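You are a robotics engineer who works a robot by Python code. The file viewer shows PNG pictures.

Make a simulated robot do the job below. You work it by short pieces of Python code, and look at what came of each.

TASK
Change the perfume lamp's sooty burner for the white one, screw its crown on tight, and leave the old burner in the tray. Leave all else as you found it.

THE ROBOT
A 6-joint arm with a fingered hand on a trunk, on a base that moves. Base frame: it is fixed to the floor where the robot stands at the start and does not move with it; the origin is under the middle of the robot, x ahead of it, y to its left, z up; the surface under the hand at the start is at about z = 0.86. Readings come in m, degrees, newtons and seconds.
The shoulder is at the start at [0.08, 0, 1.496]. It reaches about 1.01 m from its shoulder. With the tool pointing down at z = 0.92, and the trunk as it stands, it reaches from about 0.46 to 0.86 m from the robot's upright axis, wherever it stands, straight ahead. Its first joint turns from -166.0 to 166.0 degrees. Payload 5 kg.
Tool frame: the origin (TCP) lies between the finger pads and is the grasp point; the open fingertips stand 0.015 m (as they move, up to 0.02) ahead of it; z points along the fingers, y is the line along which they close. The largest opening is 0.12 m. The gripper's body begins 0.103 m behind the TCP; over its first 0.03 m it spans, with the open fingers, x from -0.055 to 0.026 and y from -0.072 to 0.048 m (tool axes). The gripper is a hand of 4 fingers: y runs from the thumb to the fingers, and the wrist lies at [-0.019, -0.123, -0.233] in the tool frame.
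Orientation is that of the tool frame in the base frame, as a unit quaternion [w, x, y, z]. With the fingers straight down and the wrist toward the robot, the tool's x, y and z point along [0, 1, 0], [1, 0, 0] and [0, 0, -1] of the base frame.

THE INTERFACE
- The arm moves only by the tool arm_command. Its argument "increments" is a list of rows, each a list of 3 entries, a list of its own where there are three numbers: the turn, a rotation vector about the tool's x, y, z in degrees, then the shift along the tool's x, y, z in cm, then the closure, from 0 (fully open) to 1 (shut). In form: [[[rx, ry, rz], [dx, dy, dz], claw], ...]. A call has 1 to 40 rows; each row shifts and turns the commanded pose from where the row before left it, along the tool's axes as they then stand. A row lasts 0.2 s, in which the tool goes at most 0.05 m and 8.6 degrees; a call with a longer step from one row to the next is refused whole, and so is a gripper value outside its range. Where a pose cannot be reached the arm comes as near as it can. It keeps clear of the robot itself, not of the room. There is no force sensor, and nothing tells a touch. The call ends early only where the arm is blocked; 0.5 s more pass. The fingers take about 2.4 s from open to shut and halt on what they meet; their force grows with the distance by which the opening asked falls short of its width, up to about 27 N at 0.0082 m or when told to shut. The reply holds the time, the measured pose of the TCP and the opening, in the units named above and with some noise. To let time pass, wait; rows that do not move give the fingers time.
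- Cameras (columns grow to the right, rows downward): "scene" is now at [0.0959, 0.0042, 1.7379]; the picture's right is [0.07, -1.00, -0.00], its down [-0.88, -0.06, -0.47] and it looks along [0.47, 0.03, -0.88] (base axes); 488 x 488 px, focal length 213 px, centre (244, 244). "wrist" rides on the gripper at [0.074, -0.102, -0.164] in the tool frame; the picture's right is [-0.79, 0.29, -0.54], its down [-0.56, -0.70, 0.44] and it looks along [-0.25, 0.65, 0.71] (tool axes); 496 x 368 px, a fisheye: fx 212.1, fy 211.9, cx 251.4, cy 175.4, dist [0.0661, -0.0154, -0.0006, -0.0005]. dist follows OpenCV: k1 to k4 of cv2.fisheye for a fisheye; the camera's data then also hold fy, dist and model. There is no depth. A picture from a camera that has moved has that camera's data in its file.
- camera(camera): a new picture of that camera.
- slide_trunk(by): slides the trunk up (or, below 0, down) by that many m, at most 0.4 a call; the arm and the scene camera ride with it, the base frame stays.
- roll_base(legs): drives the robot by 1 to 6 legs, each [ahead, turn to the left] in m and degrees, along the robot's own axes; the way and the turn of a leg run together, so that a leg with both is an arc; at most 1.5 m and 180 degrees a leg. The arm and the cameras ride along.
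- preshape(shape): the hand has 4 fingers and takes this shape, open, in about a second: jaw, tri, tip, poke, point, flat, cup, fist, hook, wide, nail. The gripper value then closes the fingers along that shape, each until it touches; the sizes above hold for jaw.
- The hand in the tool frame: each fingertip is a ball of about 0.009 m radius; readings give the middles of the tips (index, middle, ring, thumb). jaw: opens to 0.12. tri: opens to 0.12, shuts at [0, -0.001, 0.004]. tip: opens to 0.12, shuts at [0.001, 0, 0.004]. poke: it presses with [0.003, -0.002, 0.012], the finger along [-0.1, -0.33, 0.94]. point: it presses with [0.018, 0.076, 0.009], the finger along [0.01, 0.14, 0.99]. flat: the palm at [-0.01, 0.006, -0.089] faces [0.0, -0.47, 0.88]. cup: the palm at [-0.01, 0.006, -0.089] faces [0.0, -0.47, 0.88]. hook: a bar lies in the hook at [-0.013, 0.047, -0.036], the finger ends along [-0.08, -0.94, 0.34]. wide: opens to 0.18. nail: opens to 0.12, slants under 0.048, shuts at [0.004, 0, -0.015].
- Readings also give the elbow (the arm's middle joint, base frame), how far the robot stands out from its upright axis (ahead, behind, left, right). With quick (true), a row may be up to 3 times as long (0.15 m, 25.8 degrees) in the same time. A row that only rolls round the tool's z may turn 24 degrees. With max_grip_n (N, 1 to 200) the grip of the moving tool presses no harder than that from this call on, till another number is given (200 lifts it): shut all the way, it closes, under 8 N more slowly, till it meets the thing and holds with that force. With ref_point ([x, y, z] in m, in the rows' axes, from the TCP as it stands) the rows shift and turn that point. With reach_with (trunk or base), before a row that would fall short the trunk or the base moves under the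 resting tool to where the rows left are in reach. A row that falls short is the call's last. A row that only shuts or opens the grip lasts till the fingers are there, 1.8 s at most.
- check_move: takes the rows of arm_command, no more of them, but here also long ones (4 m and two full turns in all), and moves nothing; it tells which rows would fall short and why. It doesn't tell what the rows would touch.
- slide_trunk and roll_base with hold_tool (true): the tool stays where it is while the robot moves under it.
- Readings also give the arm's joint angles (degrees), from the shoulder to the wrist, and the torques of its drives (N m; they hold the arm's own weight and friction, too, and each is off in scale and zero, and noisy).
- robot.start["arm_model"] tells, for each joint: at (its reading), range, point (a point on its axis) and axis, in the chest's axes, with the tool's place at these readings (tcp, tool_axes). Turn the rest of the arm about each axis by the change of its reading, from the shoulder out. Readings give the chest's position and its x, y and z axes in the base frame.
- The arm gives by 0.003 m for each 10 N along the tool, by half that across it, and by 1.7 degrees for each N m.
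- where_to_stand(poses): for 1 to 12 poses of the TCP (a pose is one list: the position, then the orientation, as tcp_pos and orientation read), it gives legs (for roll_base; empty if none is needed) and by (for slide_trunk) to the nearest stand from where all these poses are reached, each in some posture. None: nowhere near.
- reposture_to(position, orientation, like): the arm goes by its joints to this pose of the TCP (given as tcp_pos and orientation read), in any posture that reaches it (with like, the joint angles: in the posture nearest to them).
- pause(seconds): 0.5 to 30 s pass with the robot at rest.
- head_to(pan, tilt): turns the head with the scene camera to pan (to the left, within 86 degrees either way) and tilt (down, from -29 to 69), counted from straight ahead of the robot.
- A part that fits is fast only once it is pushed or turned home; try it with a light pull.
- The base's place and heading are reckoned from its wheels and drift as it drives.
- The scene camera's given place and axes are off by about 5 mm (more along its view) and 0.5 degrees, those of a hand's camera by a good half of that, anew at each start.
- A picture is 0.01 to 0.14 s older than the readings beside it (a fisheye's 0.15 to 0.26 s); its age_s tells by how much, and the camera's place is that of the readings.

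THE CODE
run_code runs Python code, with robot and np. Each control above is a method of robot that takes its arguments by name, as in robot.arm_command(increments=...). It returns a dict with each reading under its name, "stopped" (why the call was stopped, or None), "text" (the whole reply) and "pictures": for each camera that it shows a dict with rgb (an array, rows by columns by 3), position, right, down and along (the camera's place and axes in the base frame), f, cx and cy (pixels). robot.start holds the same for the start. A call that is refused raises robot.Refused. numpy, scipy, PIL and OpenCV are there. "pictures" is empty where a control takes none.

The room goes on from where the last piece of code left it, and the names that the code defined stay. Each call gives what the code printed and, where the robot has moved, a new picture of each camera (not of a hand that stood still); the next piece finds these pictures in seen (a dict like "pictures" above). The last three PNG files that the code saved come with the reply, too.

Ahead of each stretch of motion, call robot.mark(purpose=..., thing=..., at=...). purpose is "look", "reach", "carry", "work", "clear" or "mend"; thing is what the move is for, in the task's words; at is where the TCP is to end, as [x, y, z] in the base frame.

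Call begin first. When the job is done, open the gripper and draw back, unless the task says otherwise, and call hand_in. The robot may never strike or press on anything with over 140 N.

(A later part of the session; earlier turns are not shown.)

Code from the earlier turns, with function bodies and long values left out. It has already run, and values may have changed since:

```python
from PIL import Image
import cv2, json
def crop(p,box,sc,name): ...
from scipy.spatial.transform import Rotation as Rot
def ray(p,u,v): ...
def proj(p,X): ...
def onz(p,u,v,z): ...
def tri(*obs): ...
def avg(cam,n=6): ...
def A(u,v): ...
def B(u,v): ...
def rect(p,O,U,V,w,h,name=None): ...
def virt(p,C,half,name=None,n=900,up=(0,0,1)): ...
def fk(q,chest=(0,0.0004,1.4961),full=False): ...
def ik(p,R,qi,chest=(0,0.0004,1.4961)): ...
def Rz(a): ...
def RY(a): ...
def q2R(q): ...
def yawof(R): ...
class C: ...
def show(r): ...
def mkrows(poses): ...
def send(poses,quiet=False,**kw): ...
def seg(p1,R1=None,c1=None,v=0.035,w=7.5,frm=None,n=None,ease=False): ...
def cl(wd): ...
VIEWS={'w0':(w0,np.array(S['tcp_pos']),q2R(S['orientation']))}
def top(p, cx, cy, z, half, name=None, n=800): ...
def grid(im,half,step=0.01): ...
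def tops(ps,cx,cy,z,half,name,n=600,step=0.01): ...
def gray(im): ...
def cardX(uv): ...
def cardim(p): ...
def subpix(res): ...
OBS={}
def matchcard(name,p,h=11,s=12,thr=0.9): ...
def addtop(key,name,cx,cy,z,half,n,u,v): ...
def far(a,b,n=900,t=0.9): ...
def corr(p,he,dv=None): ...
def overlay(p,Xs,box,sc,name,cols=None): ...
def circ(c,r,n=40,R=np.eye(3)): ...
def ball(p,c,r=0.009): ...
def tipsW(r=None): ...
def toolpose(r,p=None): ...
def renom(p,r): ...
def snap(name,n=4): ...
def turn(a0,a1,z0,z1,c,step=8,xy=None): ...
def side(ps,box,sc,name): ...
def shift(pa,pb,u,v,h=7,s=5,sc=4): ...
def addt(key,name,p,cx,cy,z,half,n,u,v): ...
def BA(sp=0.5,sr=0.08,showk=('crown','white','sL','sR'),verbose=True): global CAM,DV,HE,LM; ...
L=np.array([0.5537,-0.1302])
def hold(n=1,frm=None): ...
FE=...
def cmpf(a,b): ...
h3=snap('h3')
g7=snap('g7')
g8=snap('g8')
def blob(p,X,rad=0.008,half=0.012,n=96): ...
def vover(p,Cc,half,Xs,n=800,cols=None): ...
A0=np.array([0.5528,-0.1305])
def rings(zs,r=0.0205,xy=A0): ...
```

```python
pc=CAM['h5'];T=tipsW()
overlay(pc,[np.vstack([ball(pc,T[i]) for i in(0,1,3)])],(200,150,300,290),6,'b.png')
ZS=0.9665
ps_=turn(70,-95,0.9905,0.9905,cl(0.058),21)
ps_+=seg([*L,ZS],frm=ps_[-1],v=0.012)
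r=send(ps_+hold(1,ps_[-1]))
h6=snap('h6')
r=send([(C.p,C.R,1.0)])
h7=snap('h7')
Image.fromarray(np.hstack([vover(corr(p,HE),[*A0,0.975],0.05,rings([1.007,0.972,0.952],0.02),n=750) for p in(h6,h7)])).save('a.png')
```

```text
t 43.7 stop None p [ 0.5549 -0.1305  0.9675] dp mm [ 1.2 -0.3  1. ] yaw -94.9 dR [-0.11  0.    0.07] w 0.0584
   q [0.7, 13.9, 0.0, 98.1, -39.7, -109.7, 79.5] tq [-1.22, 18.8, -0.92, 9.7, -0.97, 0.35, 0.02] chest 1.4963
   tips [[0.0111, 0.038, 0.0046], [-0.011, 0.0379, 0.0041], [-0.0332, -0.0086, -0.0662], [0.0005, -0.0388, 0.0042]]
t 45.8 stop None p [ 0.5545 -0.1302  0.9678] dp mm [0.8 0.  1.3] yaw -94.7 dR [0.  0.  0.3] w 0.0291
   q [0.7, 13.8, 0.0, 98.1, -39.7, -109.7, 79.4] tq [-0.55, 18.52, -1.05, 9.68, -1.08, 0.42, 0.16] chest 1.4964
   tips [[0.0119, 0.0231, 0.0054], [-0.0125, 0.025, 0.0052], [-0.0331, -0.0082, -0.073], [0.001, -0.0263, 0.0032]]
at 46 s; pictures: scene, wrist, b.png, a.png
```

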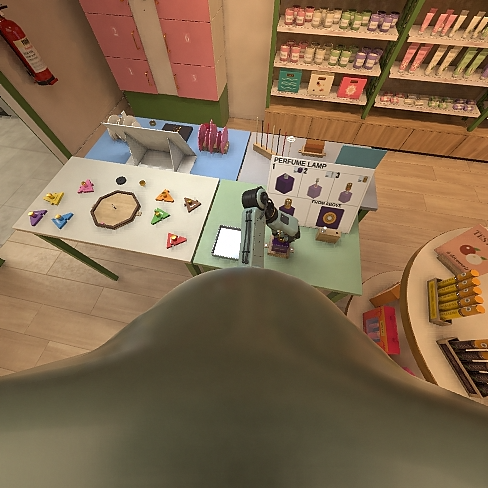

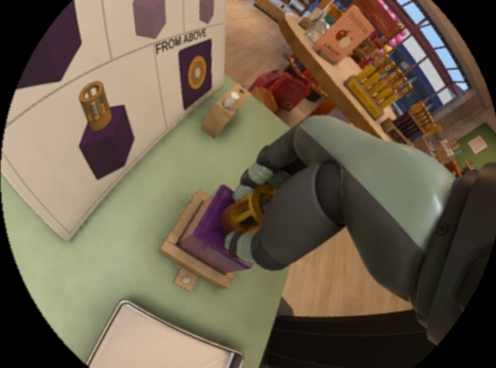

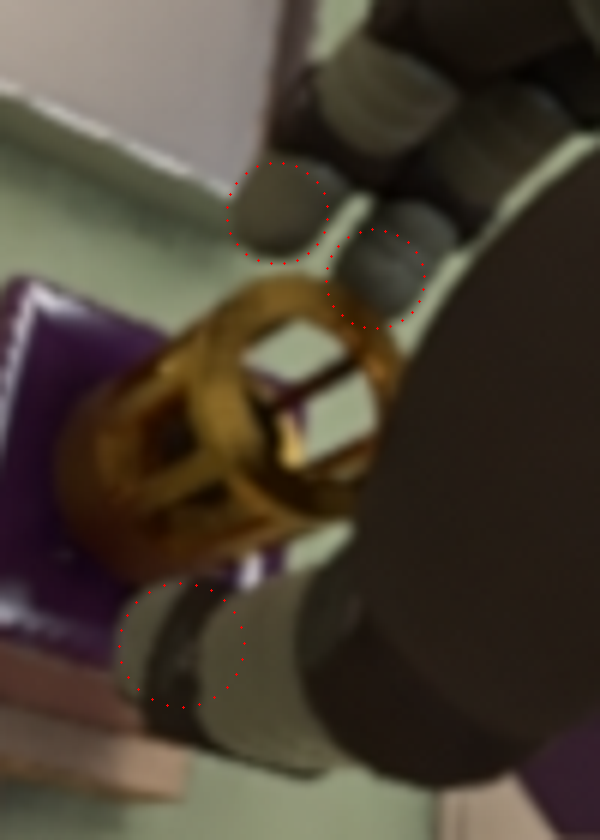

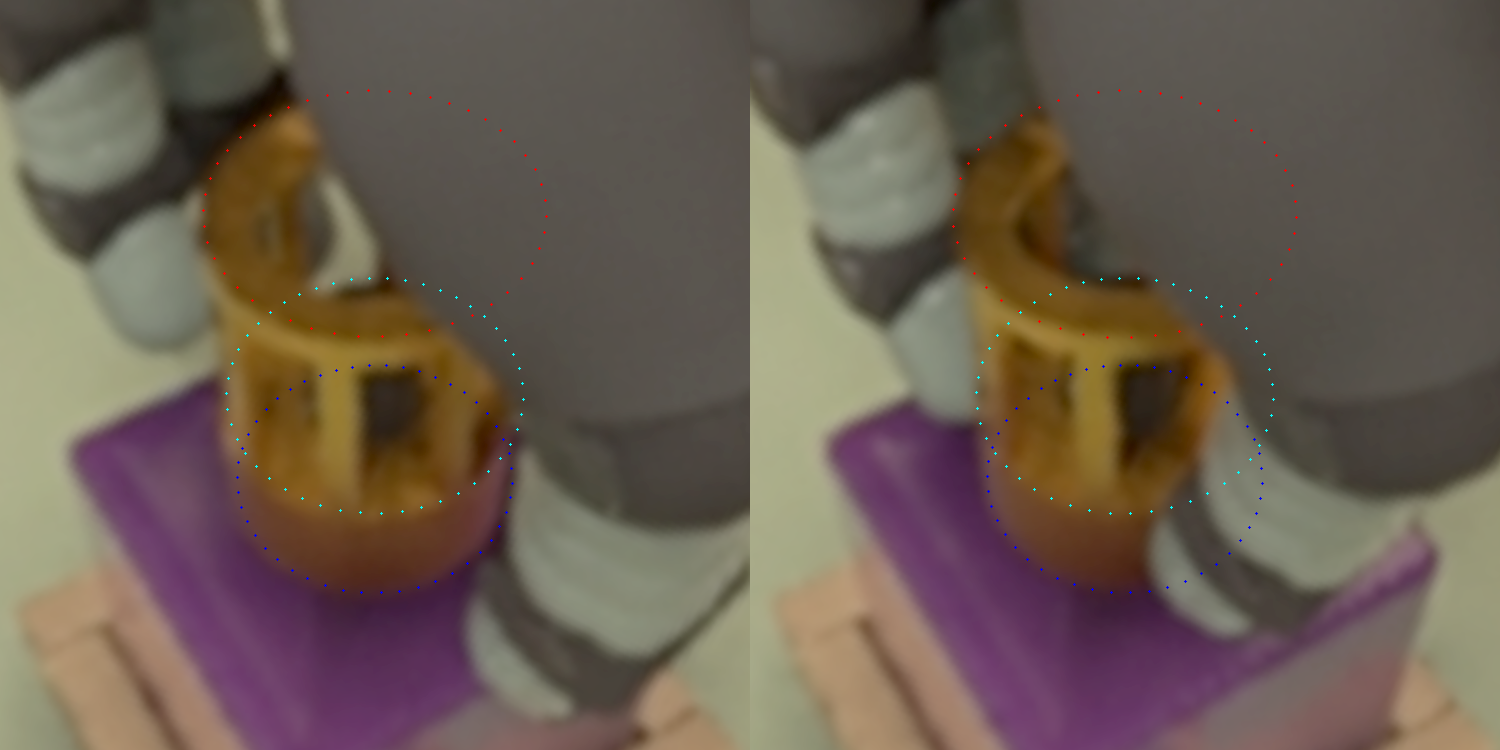

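```python
ps_=turn(-95,75,ZS,ZS+0.0014,1.0,8)
r=send(ps_+hold(1,ps_[-1]))
g9=snap('g9')
r=send([(np.array([*L,ZS+0.005]),C.R,1.0),(np.array([*L,ZS+0.008]),C.R,1.0),(np.array([*L,ZS+0.008]),C.R,1.0)])
g10=snap('g10')
side([g9,g10],(150,150,310,310),5,'a.png')
pc=corr(g9,HE)
cr=Rot.from_euler('z',-7.7,degrees=True).as_matrix()
def setFE(p):
    global FE,pc
    pc=corr(p,HE);FE={}
    def add(n,X): u,v=proj(pc,X)[0];FE[n]=(u,v,X[2])
    add('screwR',LM['sR']);add('screwL',LM['sL'])
    for i,(a,b) in enumerate([(-1,1),(-1,-1),(1,-1),(1,1)]):
        add('socket%d'%i,np.array([*A0,0.888])+cr@[a*0.046,b*0.046,0]);add('bottle%d'%i,np.array([*A0,0.94])+cr@[a*0.034,b*0.034,0])
    add('skirt',np.array([*A0,0.972])+0.02*np.r_[(pc['position'][:2]-A0)/np.linalg.norm(pc['position'][:2]-A0),0])
setFE(g9);cmpf(g9,g10)
```

```text
t 50.7 stop None p [ 0.5526 -0.1316  0.9704] dp mm [-1.1 -1.4  2.5] yaw 75.4 dR [-0.07 -0.57  0.41] w 0.0277
   q [29.0, 22.1, 0.0, 86.1, 39.5, -112.7, -90.3] tq [-2.46, 24.71, -0.85, 10.08, 1.97, 0.43, 0.06] chest 1.4959
   tips [[0.0121, 0.0217, 0.0036], [-0.0113, 0.0235, 0.0043], [-0.033, -0.0053, -0.0773], [0.001, -0.0263, 0.0032]]
t 51.4 stop None p [ 0.5522 -0.1302  0.9754] dp mm [-1.5  0.   0.9] yaw 75.3 dR [0.  0.  0.3] w 0.0278
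   q [28.8, 22.4, 0.0, 86.7, 39.4, -113.6, -89.3] tq [-1.49, 25.37, -1.13, 11.0, 2.28, -0.2, 0.25] chest 1.4959
   tips [[0.0121, 0.0217, 0.0036], [-0.0109, 0.0251, 0.0049], [-0.033, -0.0053, -0.0773], [-0.0009, -0.0253, 0.0024]]
screwR still thing, 4mm [-1.    0.06] seen [-2.4 -0.   1. ]
screwL still thing, 4mm [-1.16  0.93] seen [-0.05  1.18  0.98]
socket0 still thing, 4mm [-0.98  1.15] seen [-0.29  1.55  0.99]
bottle0 still thing, 4mm [-1.46  1.43] seen [ 0.82 -0.15  0.93]
socket1 still thing, 4mm [-0.71  0.41] seen [-1.68  0.11  0.92]
bottle1 still thing, 4mm [-1.32  0.74] seen [-0.44 -0.67  0.88]
socket2 still thing, 4mm [-1.53  0.12] seen [-2.95  1.31  0.98]
bottle2 still thing, 4mm [-2.04  0.4 ] seen [0.16 0.31 0.98]
socket3 still thing, 4mm [-1.48  0.78] seen [1.3  0.79 0.94]
bottle3 still thing, 4mm [-1.91  1.03] seen [ 0.75 -0.43  0.94]
skirt still thing, 4mm [-2.1   1.13] seen [2.1  0.49 0.87]
at 51 s; pictures: scene, wrist, a.png
```

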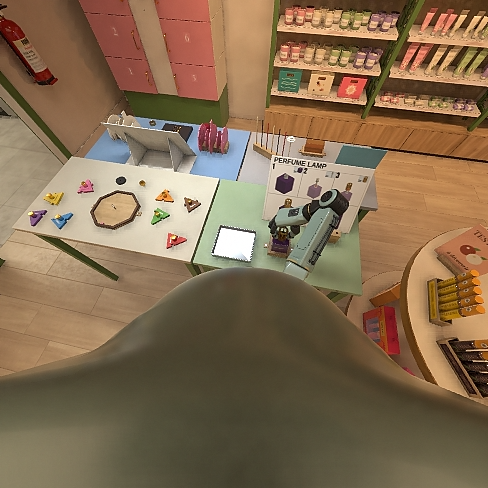

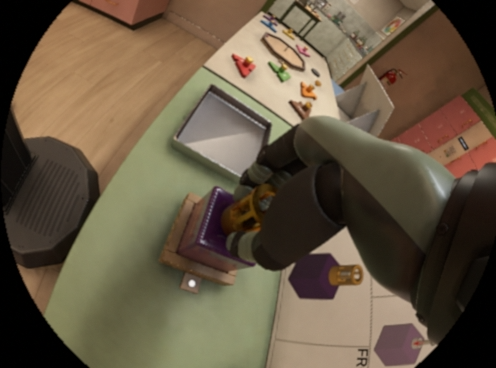

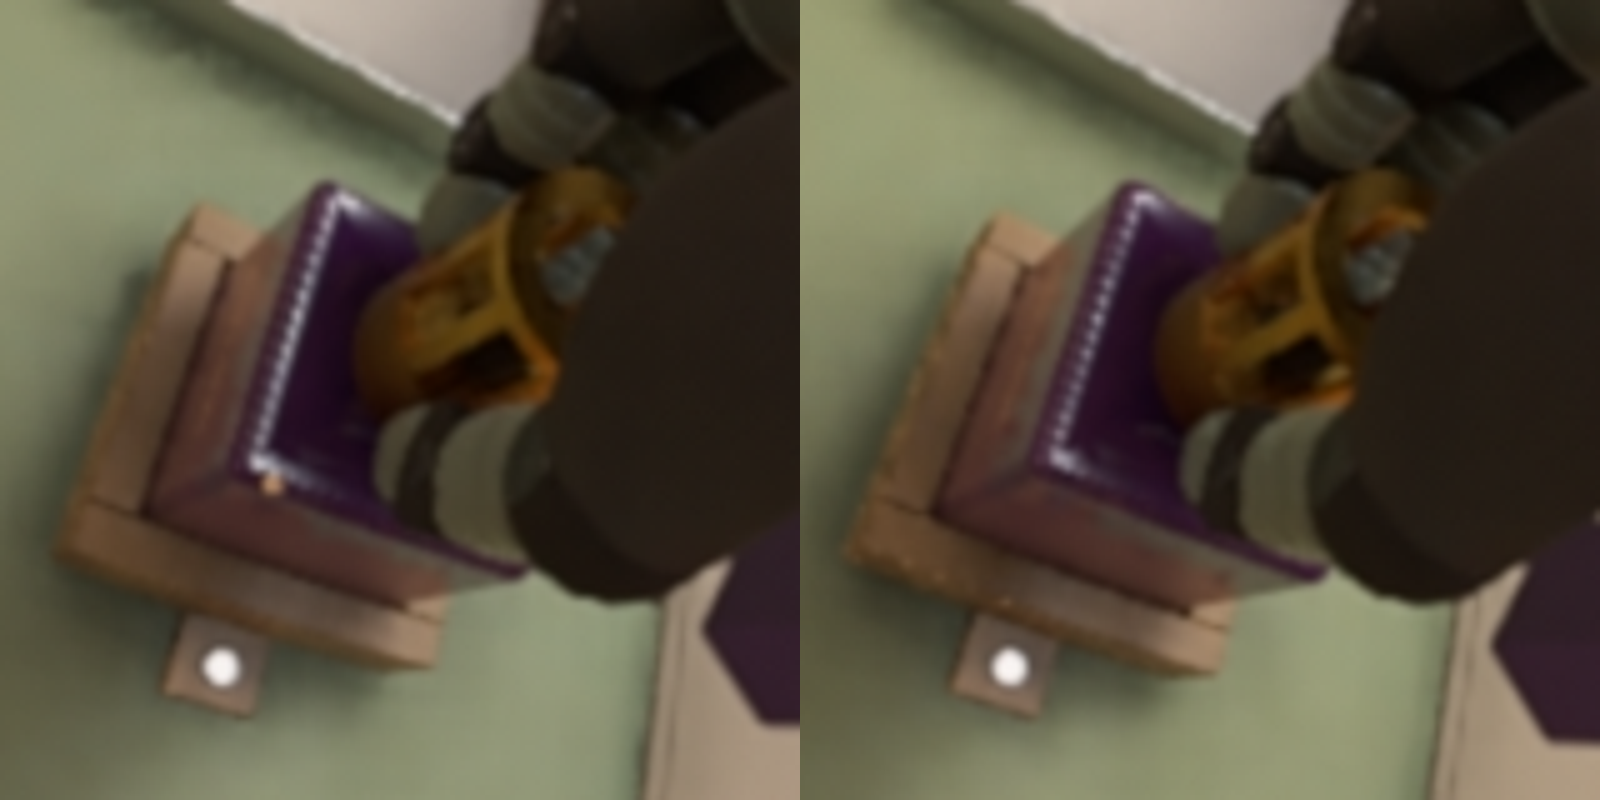

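```python
z0=ZS+0.001
r=send([(np.array([*L,ZS+0.004]),C.R,1.0),(np.array([*L,z0]),C.R,1.0),(np.array([*L,z0]),C.R,1.0),(np.array([*L,z0]),C.R,cl(0.056))])
h8=snap('h8')
ps_=turn(75,-95,z0,z0,cl(0.056),22)
r=send(ps_+hold(1,ps_[-1]))
h9=snap('h9')
ps_=[(C.p,C.R,1.0)]+turn(-95,75,z0,z0+0.0012,1.0,8)
r=send(ps_+hold(1,ps_[-1]))
g11=snap('g11')
r=send([(np.array([*L,z0+0.005]),C.R,1.0),(np.array([*L,z0+0.008]),C.R,1.0),(np.array([*L,z0+0.008]),C.R,1.0)])
g12=snap('g12')
side([g11,g12],(150,150,310,310),5,'a.png')
setFE(g11);cmpf(g11,g12)
Image.fromarray(np.hstack([vover(corr(p,HE),[*A0,0.975],0.05,rings([1.007,0.972,0.952],0.02),n=520) for p in(h6,h8,h9)])).save('b.png')
```

```text
t 53.5 stop None p [ 0.5542 -0.1293  0.9691] dp mm [0.5 0.9 1.6] yaw 75.3 dR [0.01 0.11 0.3 ] w 0.0556
   q [28.8, 22.4, 0.0, 85.7, 39.3, -112.8, -89.9] tq [-1.12, 21.33, -0.92, 8.93, 1.24, -0.06, 0.08] chest 1.4959
   tips [[0.0112, 0.037, 0.0052], [-0.0111, 0.0364, 0.0047], [-0.033, -0.0082, -0.0664], [0.0005, -0.0389, 0.0039]]
t 56.2 stop None p [ 0.5534 -0.1309  0.97  ] dp mm [-0.3 -0.7  2.5] yaw -94.7 dR [ 0.1  -0.23  0.3 ] w 0.0555
   q [0.9, 13.6, 0.0, 98.8, -39.6, -109.9, 79.1] tq [-1.03, 18.63, -1.03, 9.21, -0.98, 0.39, 0.08] chest 1.4958
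   tips [[0.0112, 0.037, 0.0052], [-0.0111, 0.0364, 0.0047], [-0.0334, -0.0076, -0.0655], [0.001, -0.0384, 0.0035]]
t 62.1 stop None p [ 0.5536 -0.1288  0.9708] dp mm [-0.1  1.4  2.1] yaw 75.4 dR [0.01 0.11 0.41] w 0.0281
   q [28.8, 22.4, 0.0, 85.9, 39.3, -113.2, -89.8] tq [-2.05, 24.11, -1.09, 9.84, 1.87, -0.2, 0.23] chest 1.4957
   tips [[0.0119, 0.0209, 0.0044], [-0.0109, 0.023, 0.0049], [-0.0331, -0.0049, -0.0779], [-0.0003, -0.0258, 0.0042]]
t 62.8 stop None p [ 0.5523 -0.1304  0.9754] dp mm [-1.4 -0.2 -0.1] yaw 75.4 dR [-0.08  0.24  0.41] w 0.0281
   q [28.9, 22.6, 0.0, 86.6, 39.5, -113.8, -89.2] tq [-1.22, 26.19, -1.01, 11.06, 2.07, -0.31, 0.25] chest 1.4957
   tips [[0.0119, 0.0209, 0.0044], [-0.0109, 0.023, 0.0049], [-0.0331, -0.0049, -0.0779], [-0.0003, -0.0258, 0.0042]]
screwR still thing, 4mm [-0.96  0.04] seen [-1.02 -0.1   1.  ]
screwL still thing, 4mm [-1.13  0.92] seen [0.25 0.71 1.  ]
socket0 still thing, 4mm [-0.94  1.15] seen [-0.09  0.91  0.98]
bottle0 still thing, 4mm [-1.41  1.43] seen [0.44 0.32 0.98]
socket1 still thing, 4mm [-0.65  0.38] seen [-0.74 -0.17  0.96]
bottle1 still thing, 4mm [-1.25  0.71] seen [ 0.   -0.48  0.93]
socket2 still thing, 4mm [-1.5  0.1] seen [-1.22  0.46  0.98]
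bottle2 still thing, 4mm [-2.01  0.38] seen [0.04 0.13 1.  ]
socket3 still thing, 4mm [-1.46  0.77] seen [-0.09  0.04  0.95]
bottle3 still thing, 4mm [-1.88  1.02] seen [-0.23  0.04  0.95]
skirt still thing, 4mm [-2.03  1.1 ] seen [-0.57  0.25  0.9 ]
at 63 s; pictures: scene, wrist, a.png, b.png
```

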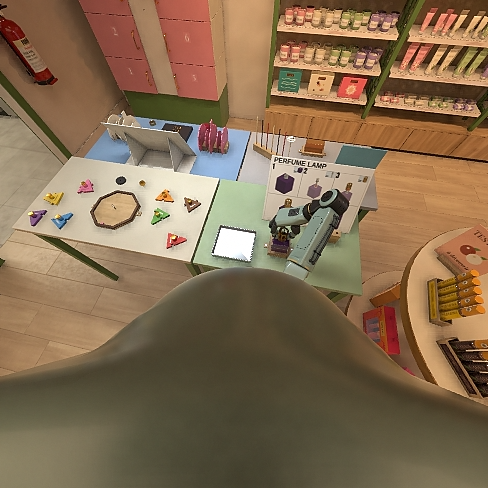

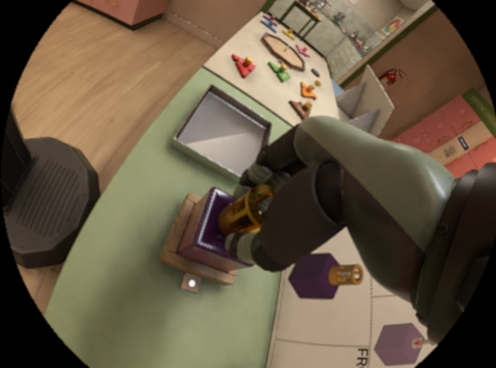

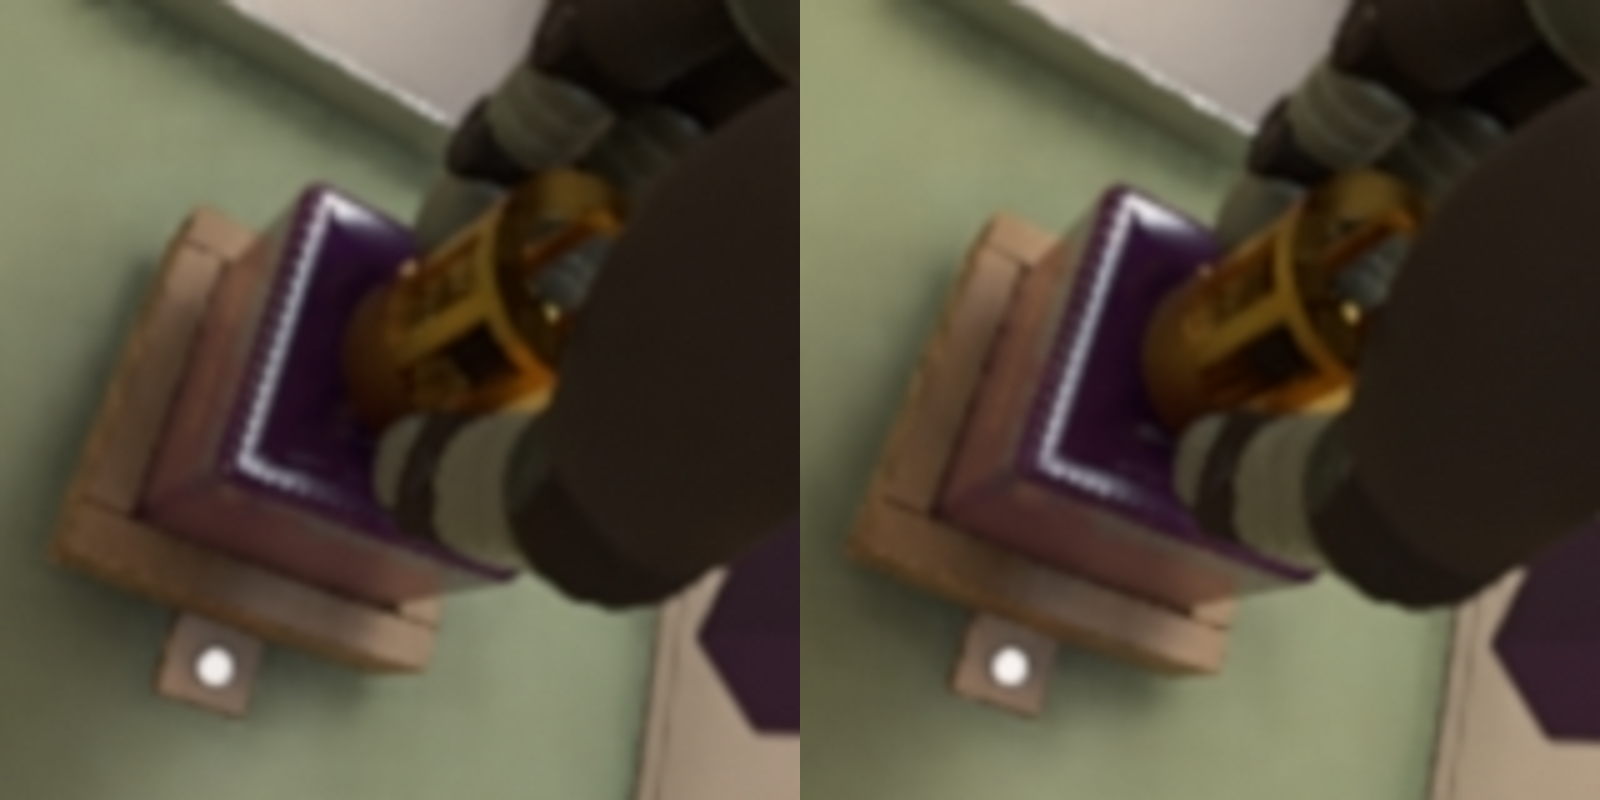

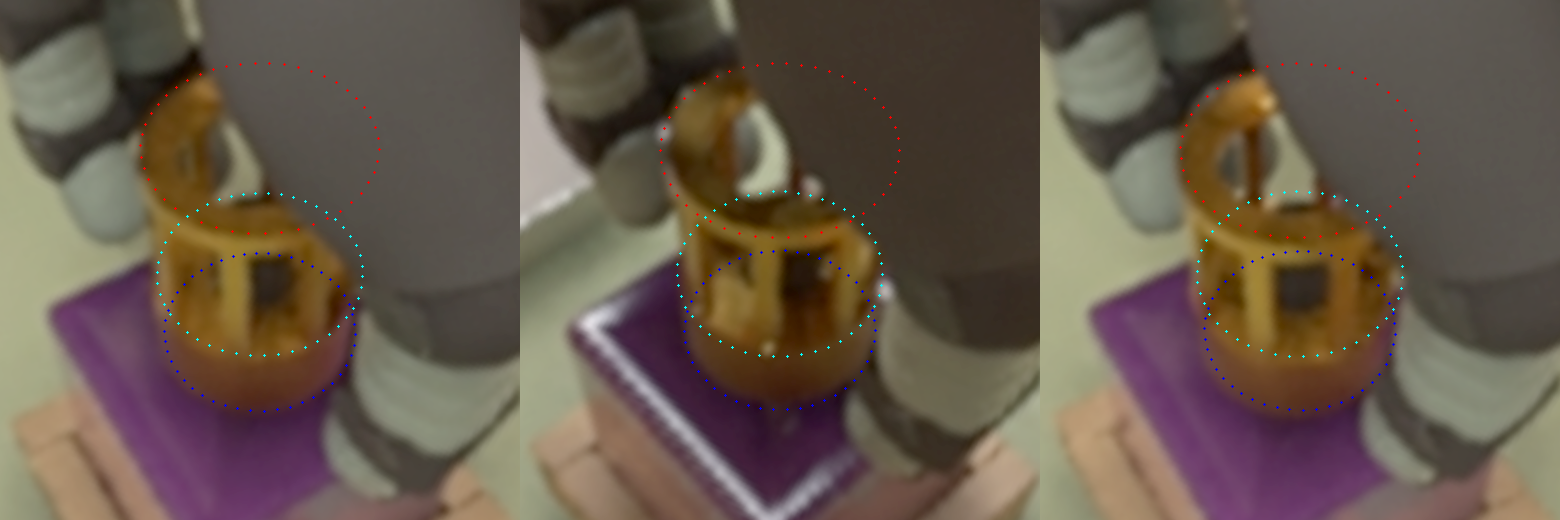

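```python
print([matchcard(n,VIEWS[n][0],thr=0.85,s=16) for n in('h6','h8','h9')])
OBS['sR']['h8']=blob(corr(VIEWS['h8'][0],HE),LM['sR'])
BA(verbose=False)
def sq(z,h=0.035,xy=A0):
    t=np.linspace(-1,1,25);o=np.ones(25)
    return np.array([*xy,z])+np.vstack([np.c_[t,o,0*t],np.c_[t,-o,0*t],np.c_[o,t,0*t],np.c_[-o,t,0*t]])*h@cr.T
def gc(n): return CAM[n] if n in CAM else corr(VIEWS[n][0],HE)
def pan(ns,name):
    ims=[vover(gc(n),[*A0,0.97],0.055,rings([1.005,0.97,0.95],0.0197)+[sq(0.94)],n=600) for n in ns]
    for im,n in zip(ims,ns): cv2.putText(im,n,(10,30),0,1,(255,255,0),2)
    Image.fromarray(np.vstack([np.hstack(ims[:2]),np.hstack(ims[2:])])).save(name)
pan(['w3','h4','h6','h9'],'a.png');pan(['h0','h3','h5','h8'],'b.png')
```

```text
[24, 5, 24]
HE [ 4.53  1.97  1.9   0.1   0.2  -0.05] sd [1.76 1.46 2.2  0.16 0.14 0.17] rms 0.31 27
crown [ 0.5531 -0.1305  1.0048] [0.4 0.3 3.1] {'w0': [-0.1, -0.1], 'w1': [0.1, 0.1], 'w2': [0.0, -0.3], 'w3': [-0.0, 0.1]}
white [ 0.6182 -0.32    0.951 ] [0.9 0.9 3.2] {'w0': [-0.0, 0.0], 'w1': [0.2, -0.4], 'w2': [0.4, 0.3], 'w3': [-0.1, 0.1]}
sL [ 0.5613 -0.0709  0.8701] [0.6 0.4 3.5] {'w1': [-0.1, 0.0], 'w2': [0.0, 0.1], 'w3': [-0.1, -0.1], 'h2': [0.0, -0.1]}
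sR [ 0.5456 -0.1894  0.8682] [ 3.8  0.6 11.7] {'w0': [0.0, -0.1], 'h0': [0.0, -0.0], 'h3': [0.2, 0.0], 'h5': [-0.0, -0.1], 'h8': [-0.3, 0.1]}
at 63 s; pictures: a.png, b.png
```

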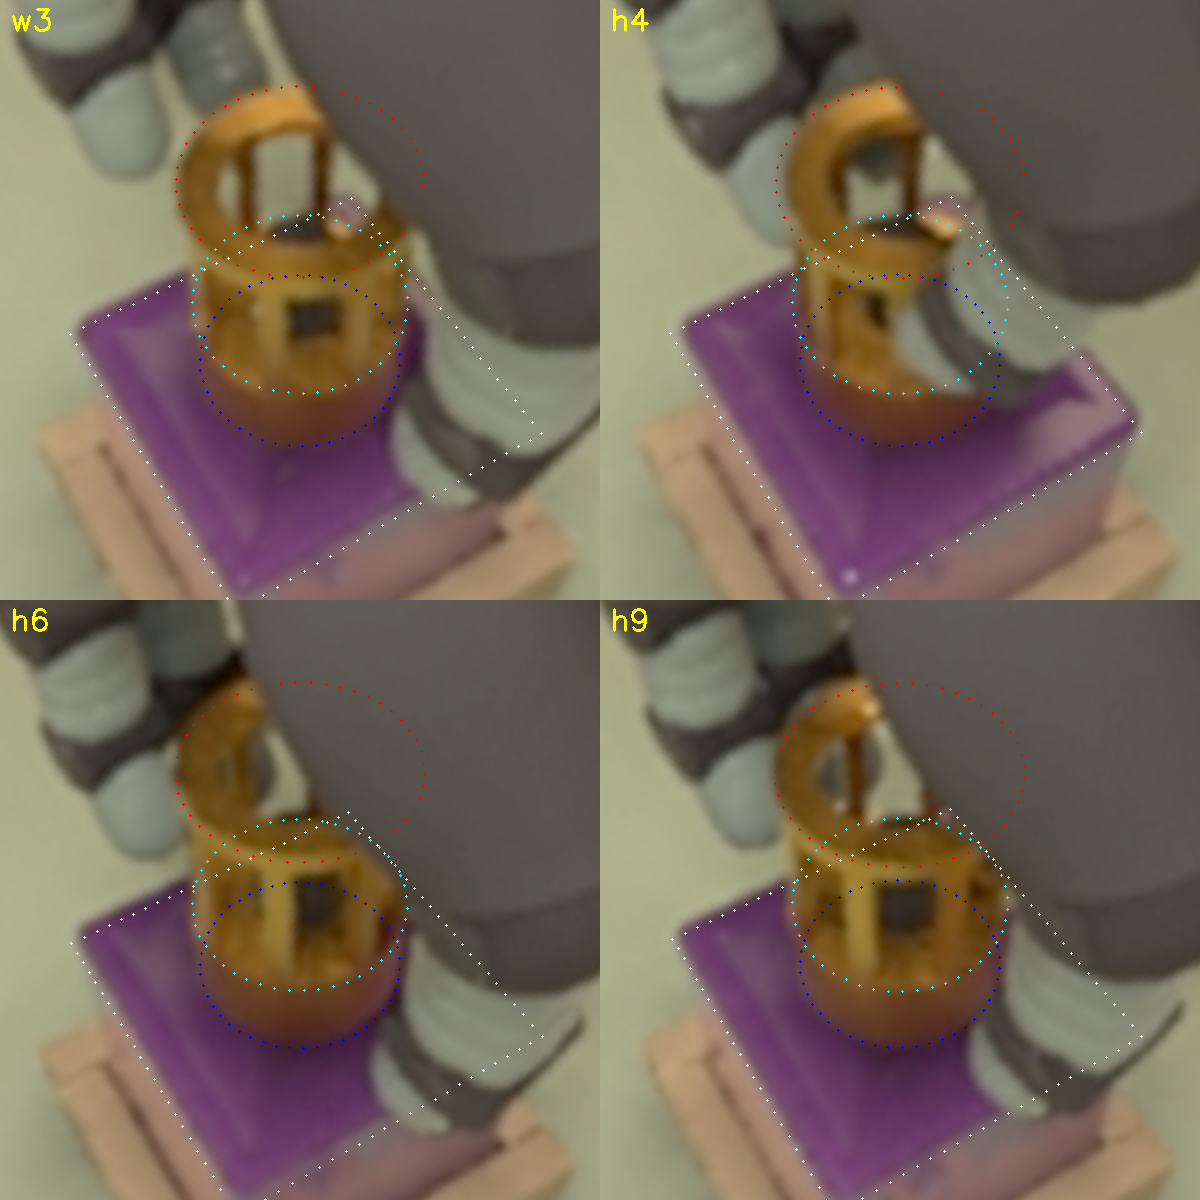

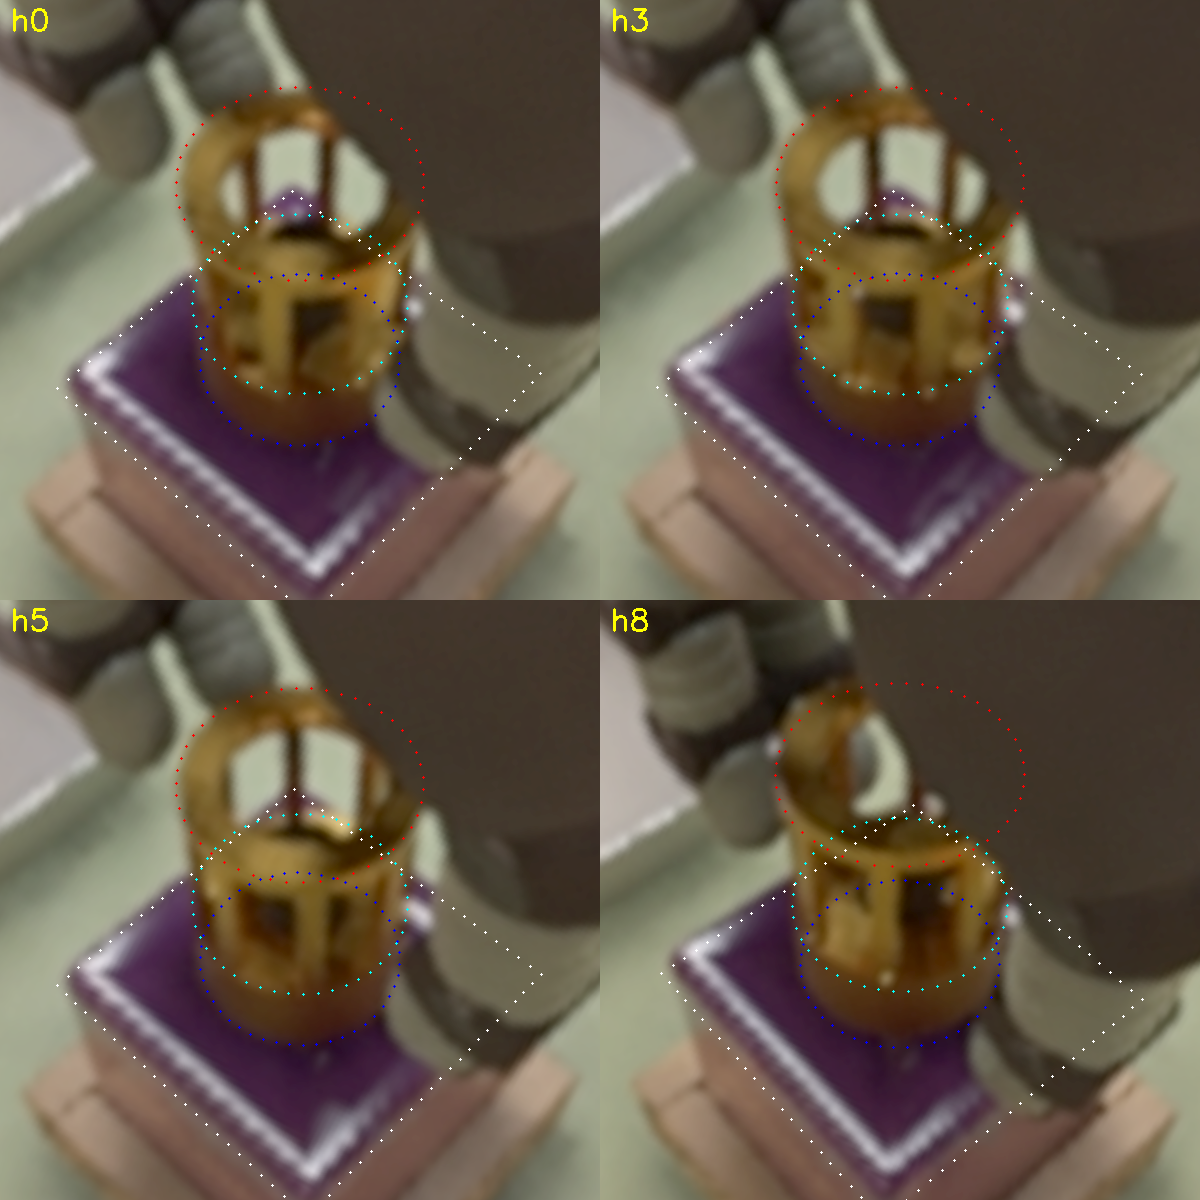

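```python
def vv(n,half=0.06,N=600): return virt(gc(n),[*A0,0.97],half,n=N)[0]
def reg(a,b,box,s=22,ch=None):
    x0,y0,x1,y1=box;f=lambda im:(im.astype(np.float32) if ch is None else ch(im.astype(np.float32)))
    o=subpix(cv2.matchTemplate(f(b)[y0-s:y1+s,x0-s:x1+s],f(a)[y0:y1,x0:x1],cv2.TM_CCOEFF_NORMED))
    return None if o is None else np.array([o[0]-s,o[1]-s,o[2]],float).round(2)
gold=lambda im:(im[...,0]-im[...,2])/(im.sum(2)+20)
V={n:vv(n) for n in('w3','h1','h4','h6','h9','h0','h3','h5','h8','g9','g10','g11','g12')}
for a,b in(('h0','h3'),('h0','h5'),('h0','h8')):
    print(a,b,'ring',reg(V[a],V[b],(178,105,260,200),ch=gold),'skirt',reg(V[a],V[b],(215,385,350,455),ch=gold),'cornerL',reg(V[a],V[b],(70,330,150,410)),'cornerF',reg(V[a],V[b],(270,500,350,575)),'socket',reg(V[a],V[b],(35,430,110,520)))
for a,b in(('w3','h1'),('w3','h4'),('w3','h6'),('h6','h9')):
    print(a,b,'ring',reg(V[a],V[b],(178,105,260,200),ch=gold),'skirt',reg(V[a],V[b],(215,385,350,455),ch=gold),'cornerL',reg(V[a],V[b],(70,295,150,375)),'cornerF',reg(V[a],V[b],(215,500,295,575)),'socket',reg(V[a],V[b],(45,395,120,480)))
Image.fromarray(np.vstack([np.hstack([np.clip(gold(V[n].astype(np.float32))*600,0,255).astype(np.uint8)[80:480,150:450] for n in ns]) for ns in(('w3','h1','h4','h6','h9'),('h0','h3','h5','h8','g11'))])).save('a.png')
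```

```text
h0 h3 ring [-2.31 -9.95  0.82] skirt [-2.5  -0.85  0.99] cornerL [-2.46 -3.95  0.96] cornerF [-7.85  0.25  0.98] socket [-1.88 -0.34  0.99]
h0 h5 ring [  2.35 -11.91   0.81] skirt [-0.87 -0.7   0.99] cornerL [ 0.08 -0.37  0.94] cornerF [-4.18  2.21  0.97] socket [-1.34 -3.5   0.98]
h0 h8 ring [ -7.29 -16.09   0.78] skirt [-2.77 -5.58  0.99] cornerL [  2.69 -13.91   0.93] cornerF [-20.5   -2.69   0.92] socket [  5.18 -11.07   0.94]
w3 h1 ring [ 10.83 -18.2    0.87] skirt [  9.42 -12.     1.  ] cornerL [  8.98 -11.05   1.  ] cornerF [ 11.68 -10.99   0.98] socket [  9.17 -13.08   0.9 ]
w3 h4 ring [ 11.35 -10.78   0.82] skirt [6.24 0.16 0.98] cornerL [ 4.42 -0.67  1.  ] cornerF [ 4.39 -0.44  0.94] socket [-0.05 -0.17  0.94]
w3 h6 ring None skirt [-0.24 -3.95  1.  ] cornerL [1.4  5.42 0.99] cornerF [1.24 0.64 0.97] socket [ 2.22 15.49  0.88]
h6 h9 ring [-6.73  9.03  0.73] skirt [0.87 3.64 1.  ] cornerL [0.42 1.15 1.  ] cornerF [-2.18  4.99  0.98] socket [ 0.87 -6.29  0.83]
at 63 s; pictures: a.png
```

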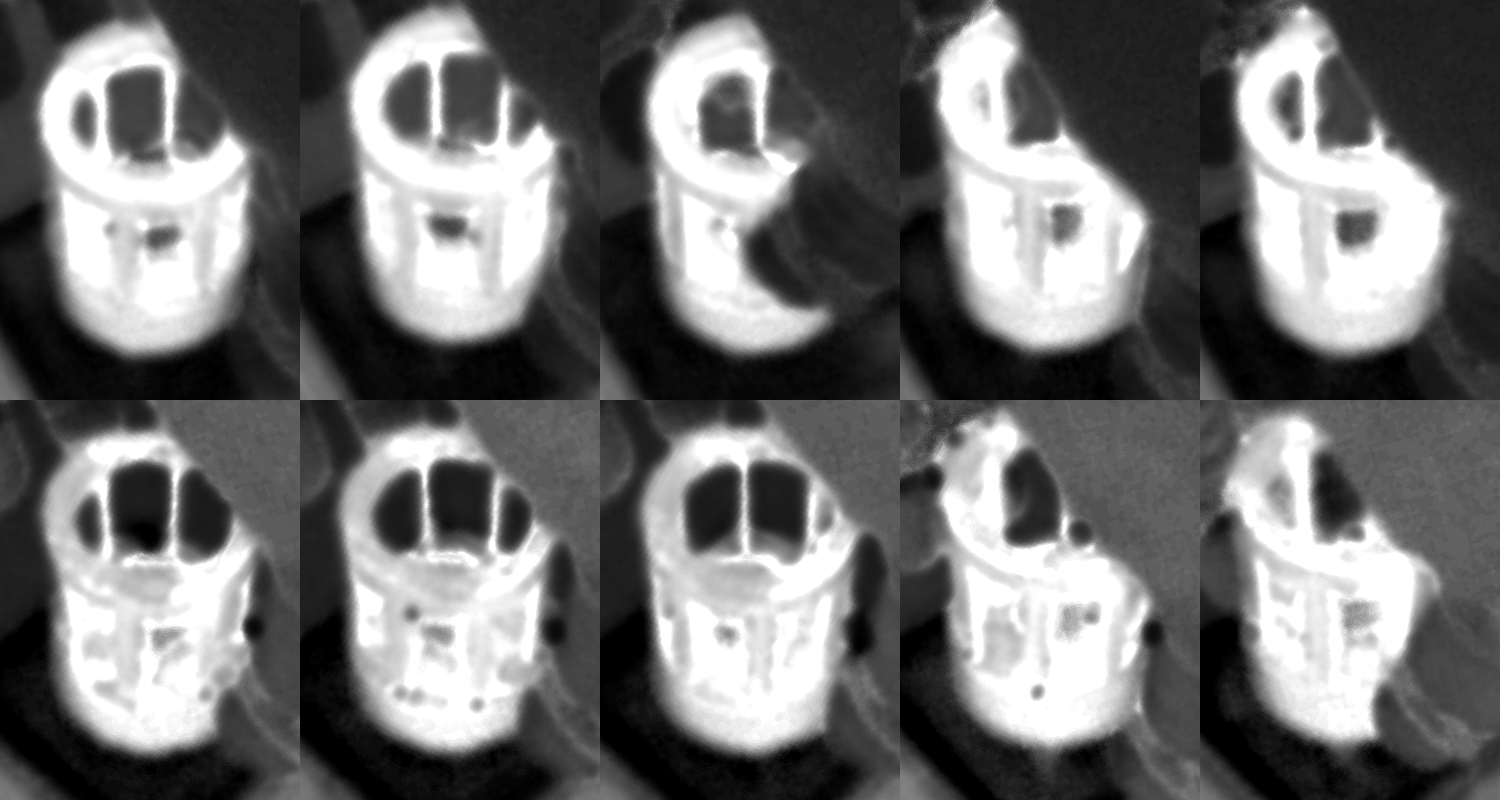

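```python
def unwrap(p,xy=A0,r=0.0195,z0=0.940,z1=1.025,sc=10,span=65,w=200):
    a0=np.arctan2(*(p['position'][:2]-xy)[::-1]);zs=np.linspace(z1,z0,int((z1-z0)*1000*sc));an=a0+np.radians(np.linspace(-span,span,w))
    AA,ZZ=np.meshgrid(an,zs);X=np.stack([xy[0]+r*np.cos(AA),xy[1]+r*np.sin(AA),ZZ],-1)
    q=proj(p,X.reshape(-1,3)).reshape(*AA.shape,2).astype(np.float32);im=cv2.remap(p['rgb'],q[...,0],q[...,1],cv2.INTER_CUBIC).astype(float)
    im=(255*np.clip(im/np.percentile(im,99),0,1)**0.8).astype(np.uint8)
    for z in np.arange(0.945,1.025,0.005): im[int((z1-z)*1000*sc),::6]=(0,255,255) if round(z*1000)%10 else (255,0,0)
    return im
Image.fromarray(np.hstack([unwrap(gc(n),w=260) for n in('w3','h1','h4','h6','h7','h9')])).save('a.png')
Image.fromarray(np.hstack([unwrap(gc(n),w=260) for n in('h0','h3','h5','h8','g9','g11')])).save('b.png')
```

```text
at 63 s; pictures: a.png, b.png
```

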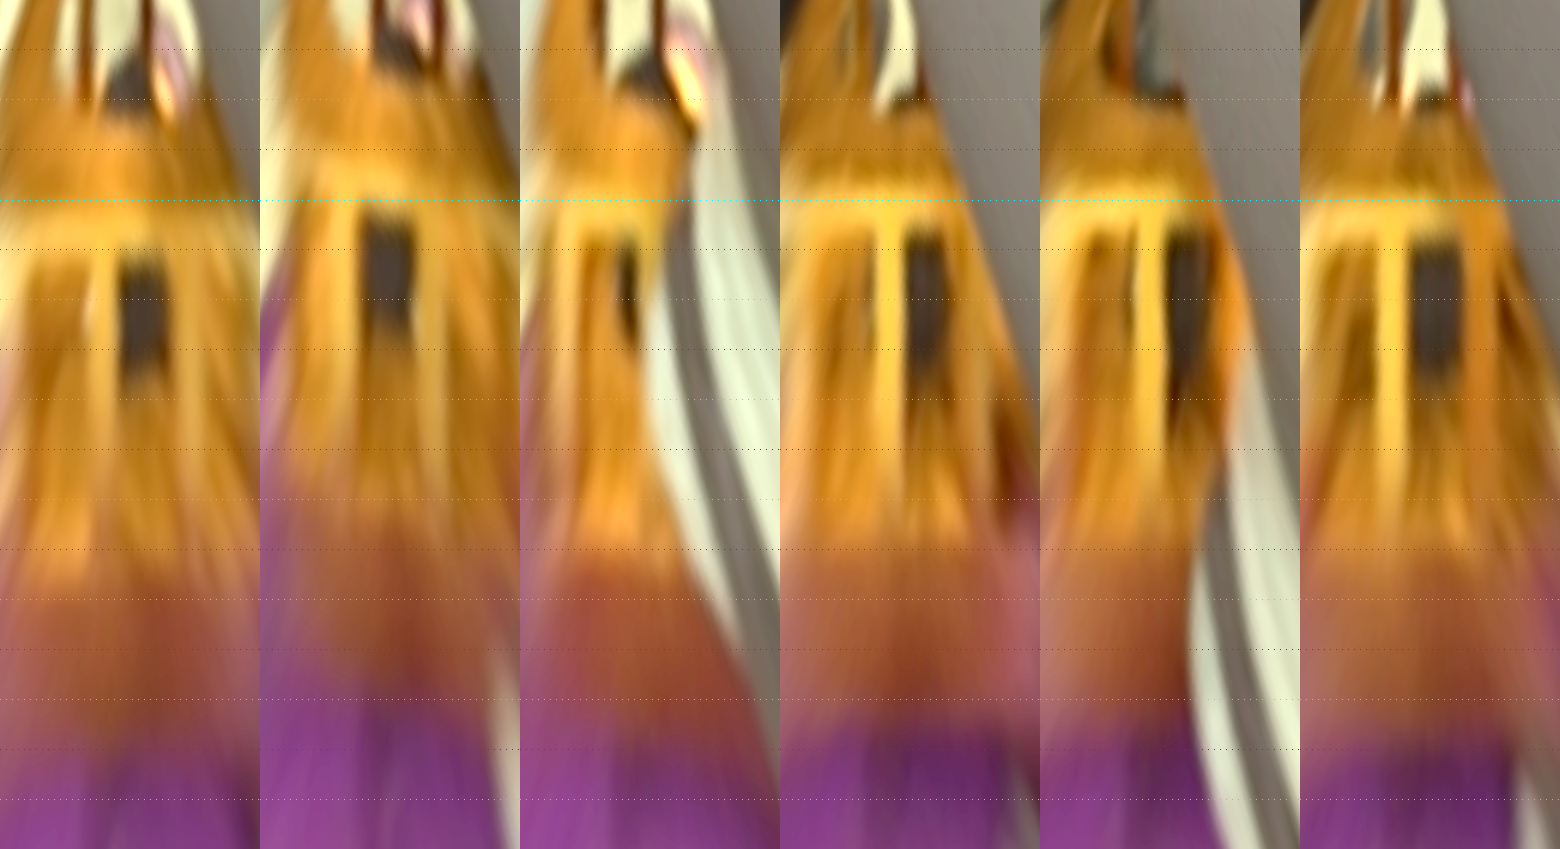

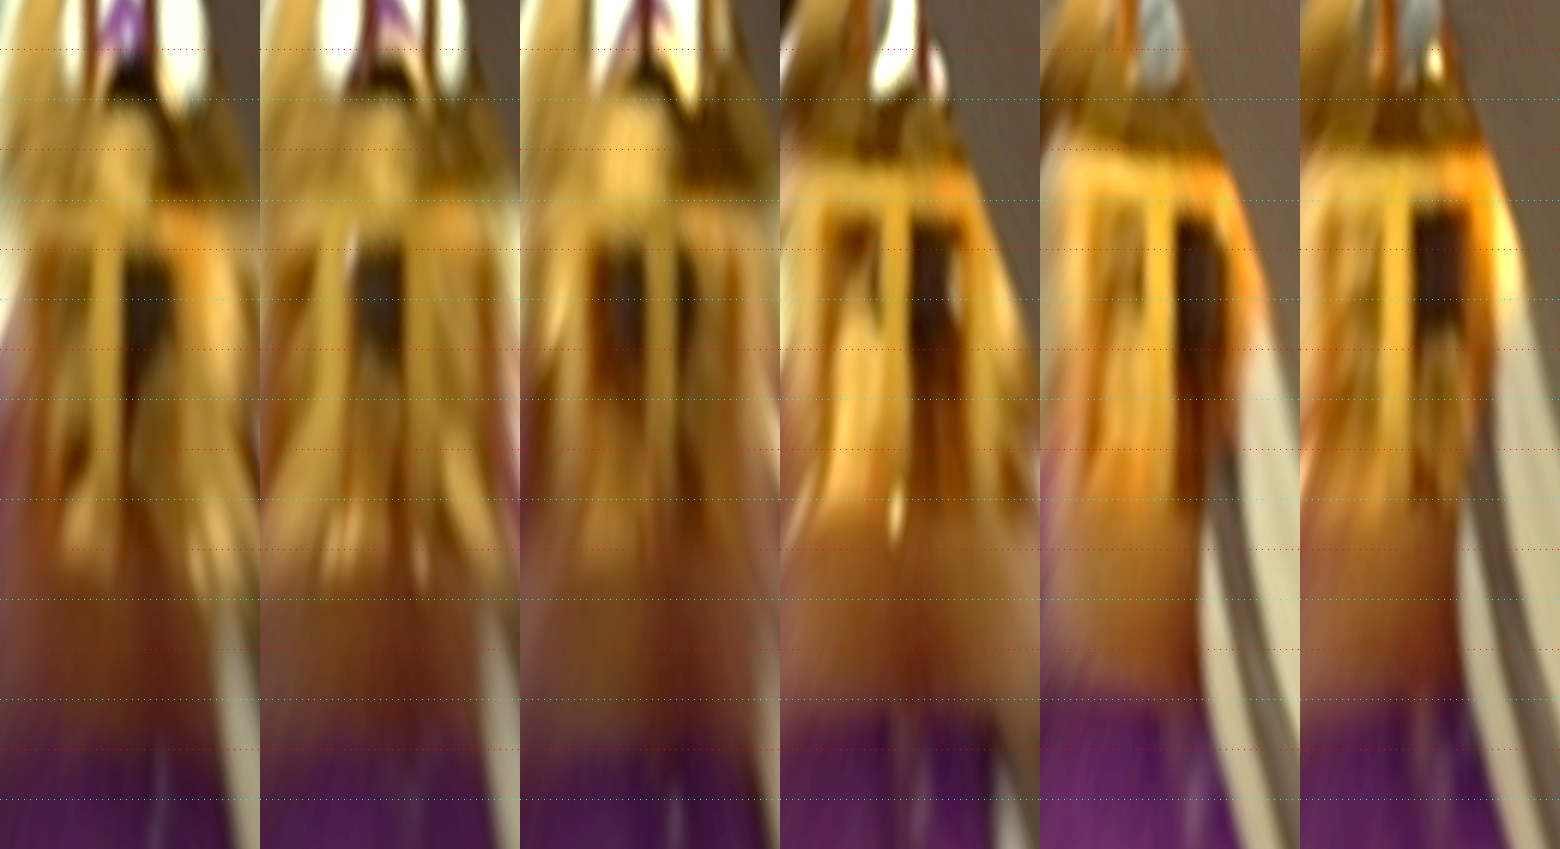

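```python
z0=ZS+0.0015
r=send([(np.array([*L,ZS+0.005]),C.R,1.0),(np.array([*L,z0]),C.R,1.0),(np.array([*L,z0]),C.R,1.0),(np.array([*L,z0]),C.R,cl(0.056))])
h10=snap('h10')
ps_=turn(75,-95,z0,z0,cl(0.056),22)
r=send(ps_+hold(1,ps_[-1]))
h11=snap('h11')
ps_=[(C.p,C.R,1.0)]+turn(-95,-63,z0,z0+0.002,1.0,8)+turn(-63,75,z0+0.002,z0+0.003,1.0,8)
r=send(ps_+hold(1,ps_[-1]))
g13=snap('g13')
r=send([(np.array([*L,z0+0.006]),C.R,1.0),(np.array([*L,z0+0.008]),C.R,1.0),(np.array([*L,z0+0.008]),C.R,1.0)])
g14=snap('g14')
side([g13,g14],(150,150,310,310),5,'a.png')
setFE(g13);cmpf(g13,g14)
for n in('h10','h11'): matchcard(n,VIEWS[n][0],thr=0.85,s=16)
OBS['sR']['h10']=blob(corr(VIEWS['h10'][0],HE),LM['sR']);BA(verbose=False,showk=())
Image.fromarray(np.hstack([unwrap(gc(n),w=260) for n in('h6','h9','h11','h8','h10','g14')])).save('b.png')
```

```text
t 64.9 stop None p [ 0.5505 -0.1308  0.9717] dp mm [-3.2 -0.6  3.7] yaw 75.3 dR [-0.1   0.13  0.3 ] w 0.0559
   q [28.9, 22.4, 0.0, 86.0, 39.3, -113.3, -89.7] tq [-1.02, 21.74, -0.99, 8.9, 1.26, -0.02, 0.06] chest 1.4948
   tips [[0.0125, 0.0371, 0.0047], [-0.011, 0.0375, 0.0055], [-0.0334, -0.008, -0.0657], [0.0002, -0.0394, 0.0031]]
t 67.7 stop None p [ 0.5529 -0.1296  0.9719] dp mm [-0.8  0.6  3.9] yaw -94.7 dR [ 0.11 -0.12  0.3 ] w 0.0558
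   q [0.8, 13.8, 0.0, 98.9, -39.7, -110.1, 78.9] tq [-0.99, 18.72, -0.97, 9.11, -0.94, 0.41, 0.01] chest 1.4948
   tips [[0.0125, 0.0371, 0.0047], [-0.0108, 0.0382, 0.0046], [-0.0328, -0.0078, -0.0654], [0.0002, -0.0394, 0.0031]]
t 73.7 stop None p [ 0.5531 -0.1308  0.9741] dp mm [-0.6 -0.6  3.1] yaw 75.5 dR [-0.03 -0.23  0.52] w 0.0271
   q [29.0, 22.4, 0.0, 86.4, 39.6, -113.3, -89.8] tq [-1.13, 24.84, -1.05, 10.21, 1.53, 0.18, 0.08] chest 1.4964
   tips [[0.0132, 0.021, 0.0052], [-0.0104, 0.0233, 0.0045], [-0.0329, -0.0053, -0.078], [-0.0002, -0.0273, 0.0028]]
t 74.5 stop None p [ 0.5544 -0.1308  0.9771] dp mm [ 0.7 -0.6  1.1] yaw 75.4 dR [-0.01 -0.11  0.41] w 0.0271
   q [28.9, 22.6, 0.0, 86.8, 39.7, -113.8, -89.2] tq [-1.15, 26.25, -0.94, 10.8, 2.11, -0.08, 0.15] chest 1.4964
   tips [[0.0132, 0.021, 0.0052], [-0.0104, 0.0233, 0.0045], [-0.0329, -0.0053, -0.078], [-0.0002, -0.0273, 0.0028]]
screwR still thing, 4mm [-0.98  0.05] seen [-2.92 -0.97  0.99]
screwL still thing, 4mm [-1.12  0.91] seen [ 1.24 -0.04  0.98]
socket0 still thing, 4mm [-0.94  1.13] seen [ 2.03 -0.17  0.98]
bottle0 still thing, 4mm [-1.41  1.4 ] seen [ 1.77 -0.27  0.92]
socket1 still thing, 4mm [-0.67  0.4 ] seen [-1.46 -3.08  0.91]
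bottle1 still thing, 4mm [-1.26  0.71] seen [-0.95 -2.14  0.93]
socket2 still thing, 4mm [-1.48  0.11] seen [-2.58  1.11  0.98]
bottle2 still thing, 4mm [-1.98  0.39] seen [-1.07  0.66  0.98]
socket3 still thing, 4mm [-1.44  0.76] seen [0.5  0.87 0.97]
bottle3 still thing, 4mm [-1.86  1.01] seen [0.11 0.27 0.95]
skirt still thing, 4mm [-2.01  1.09] seen [0.06 0.17 0.97]
HE [ 4.99  2.06  1.92  0.14  0.14 -0.09] sd [1.74 1.45 2.19 0.15 0.14 0.17] rms 0.33 27
at 74 s; pictures: scene, wrist, a.png, b.png
```

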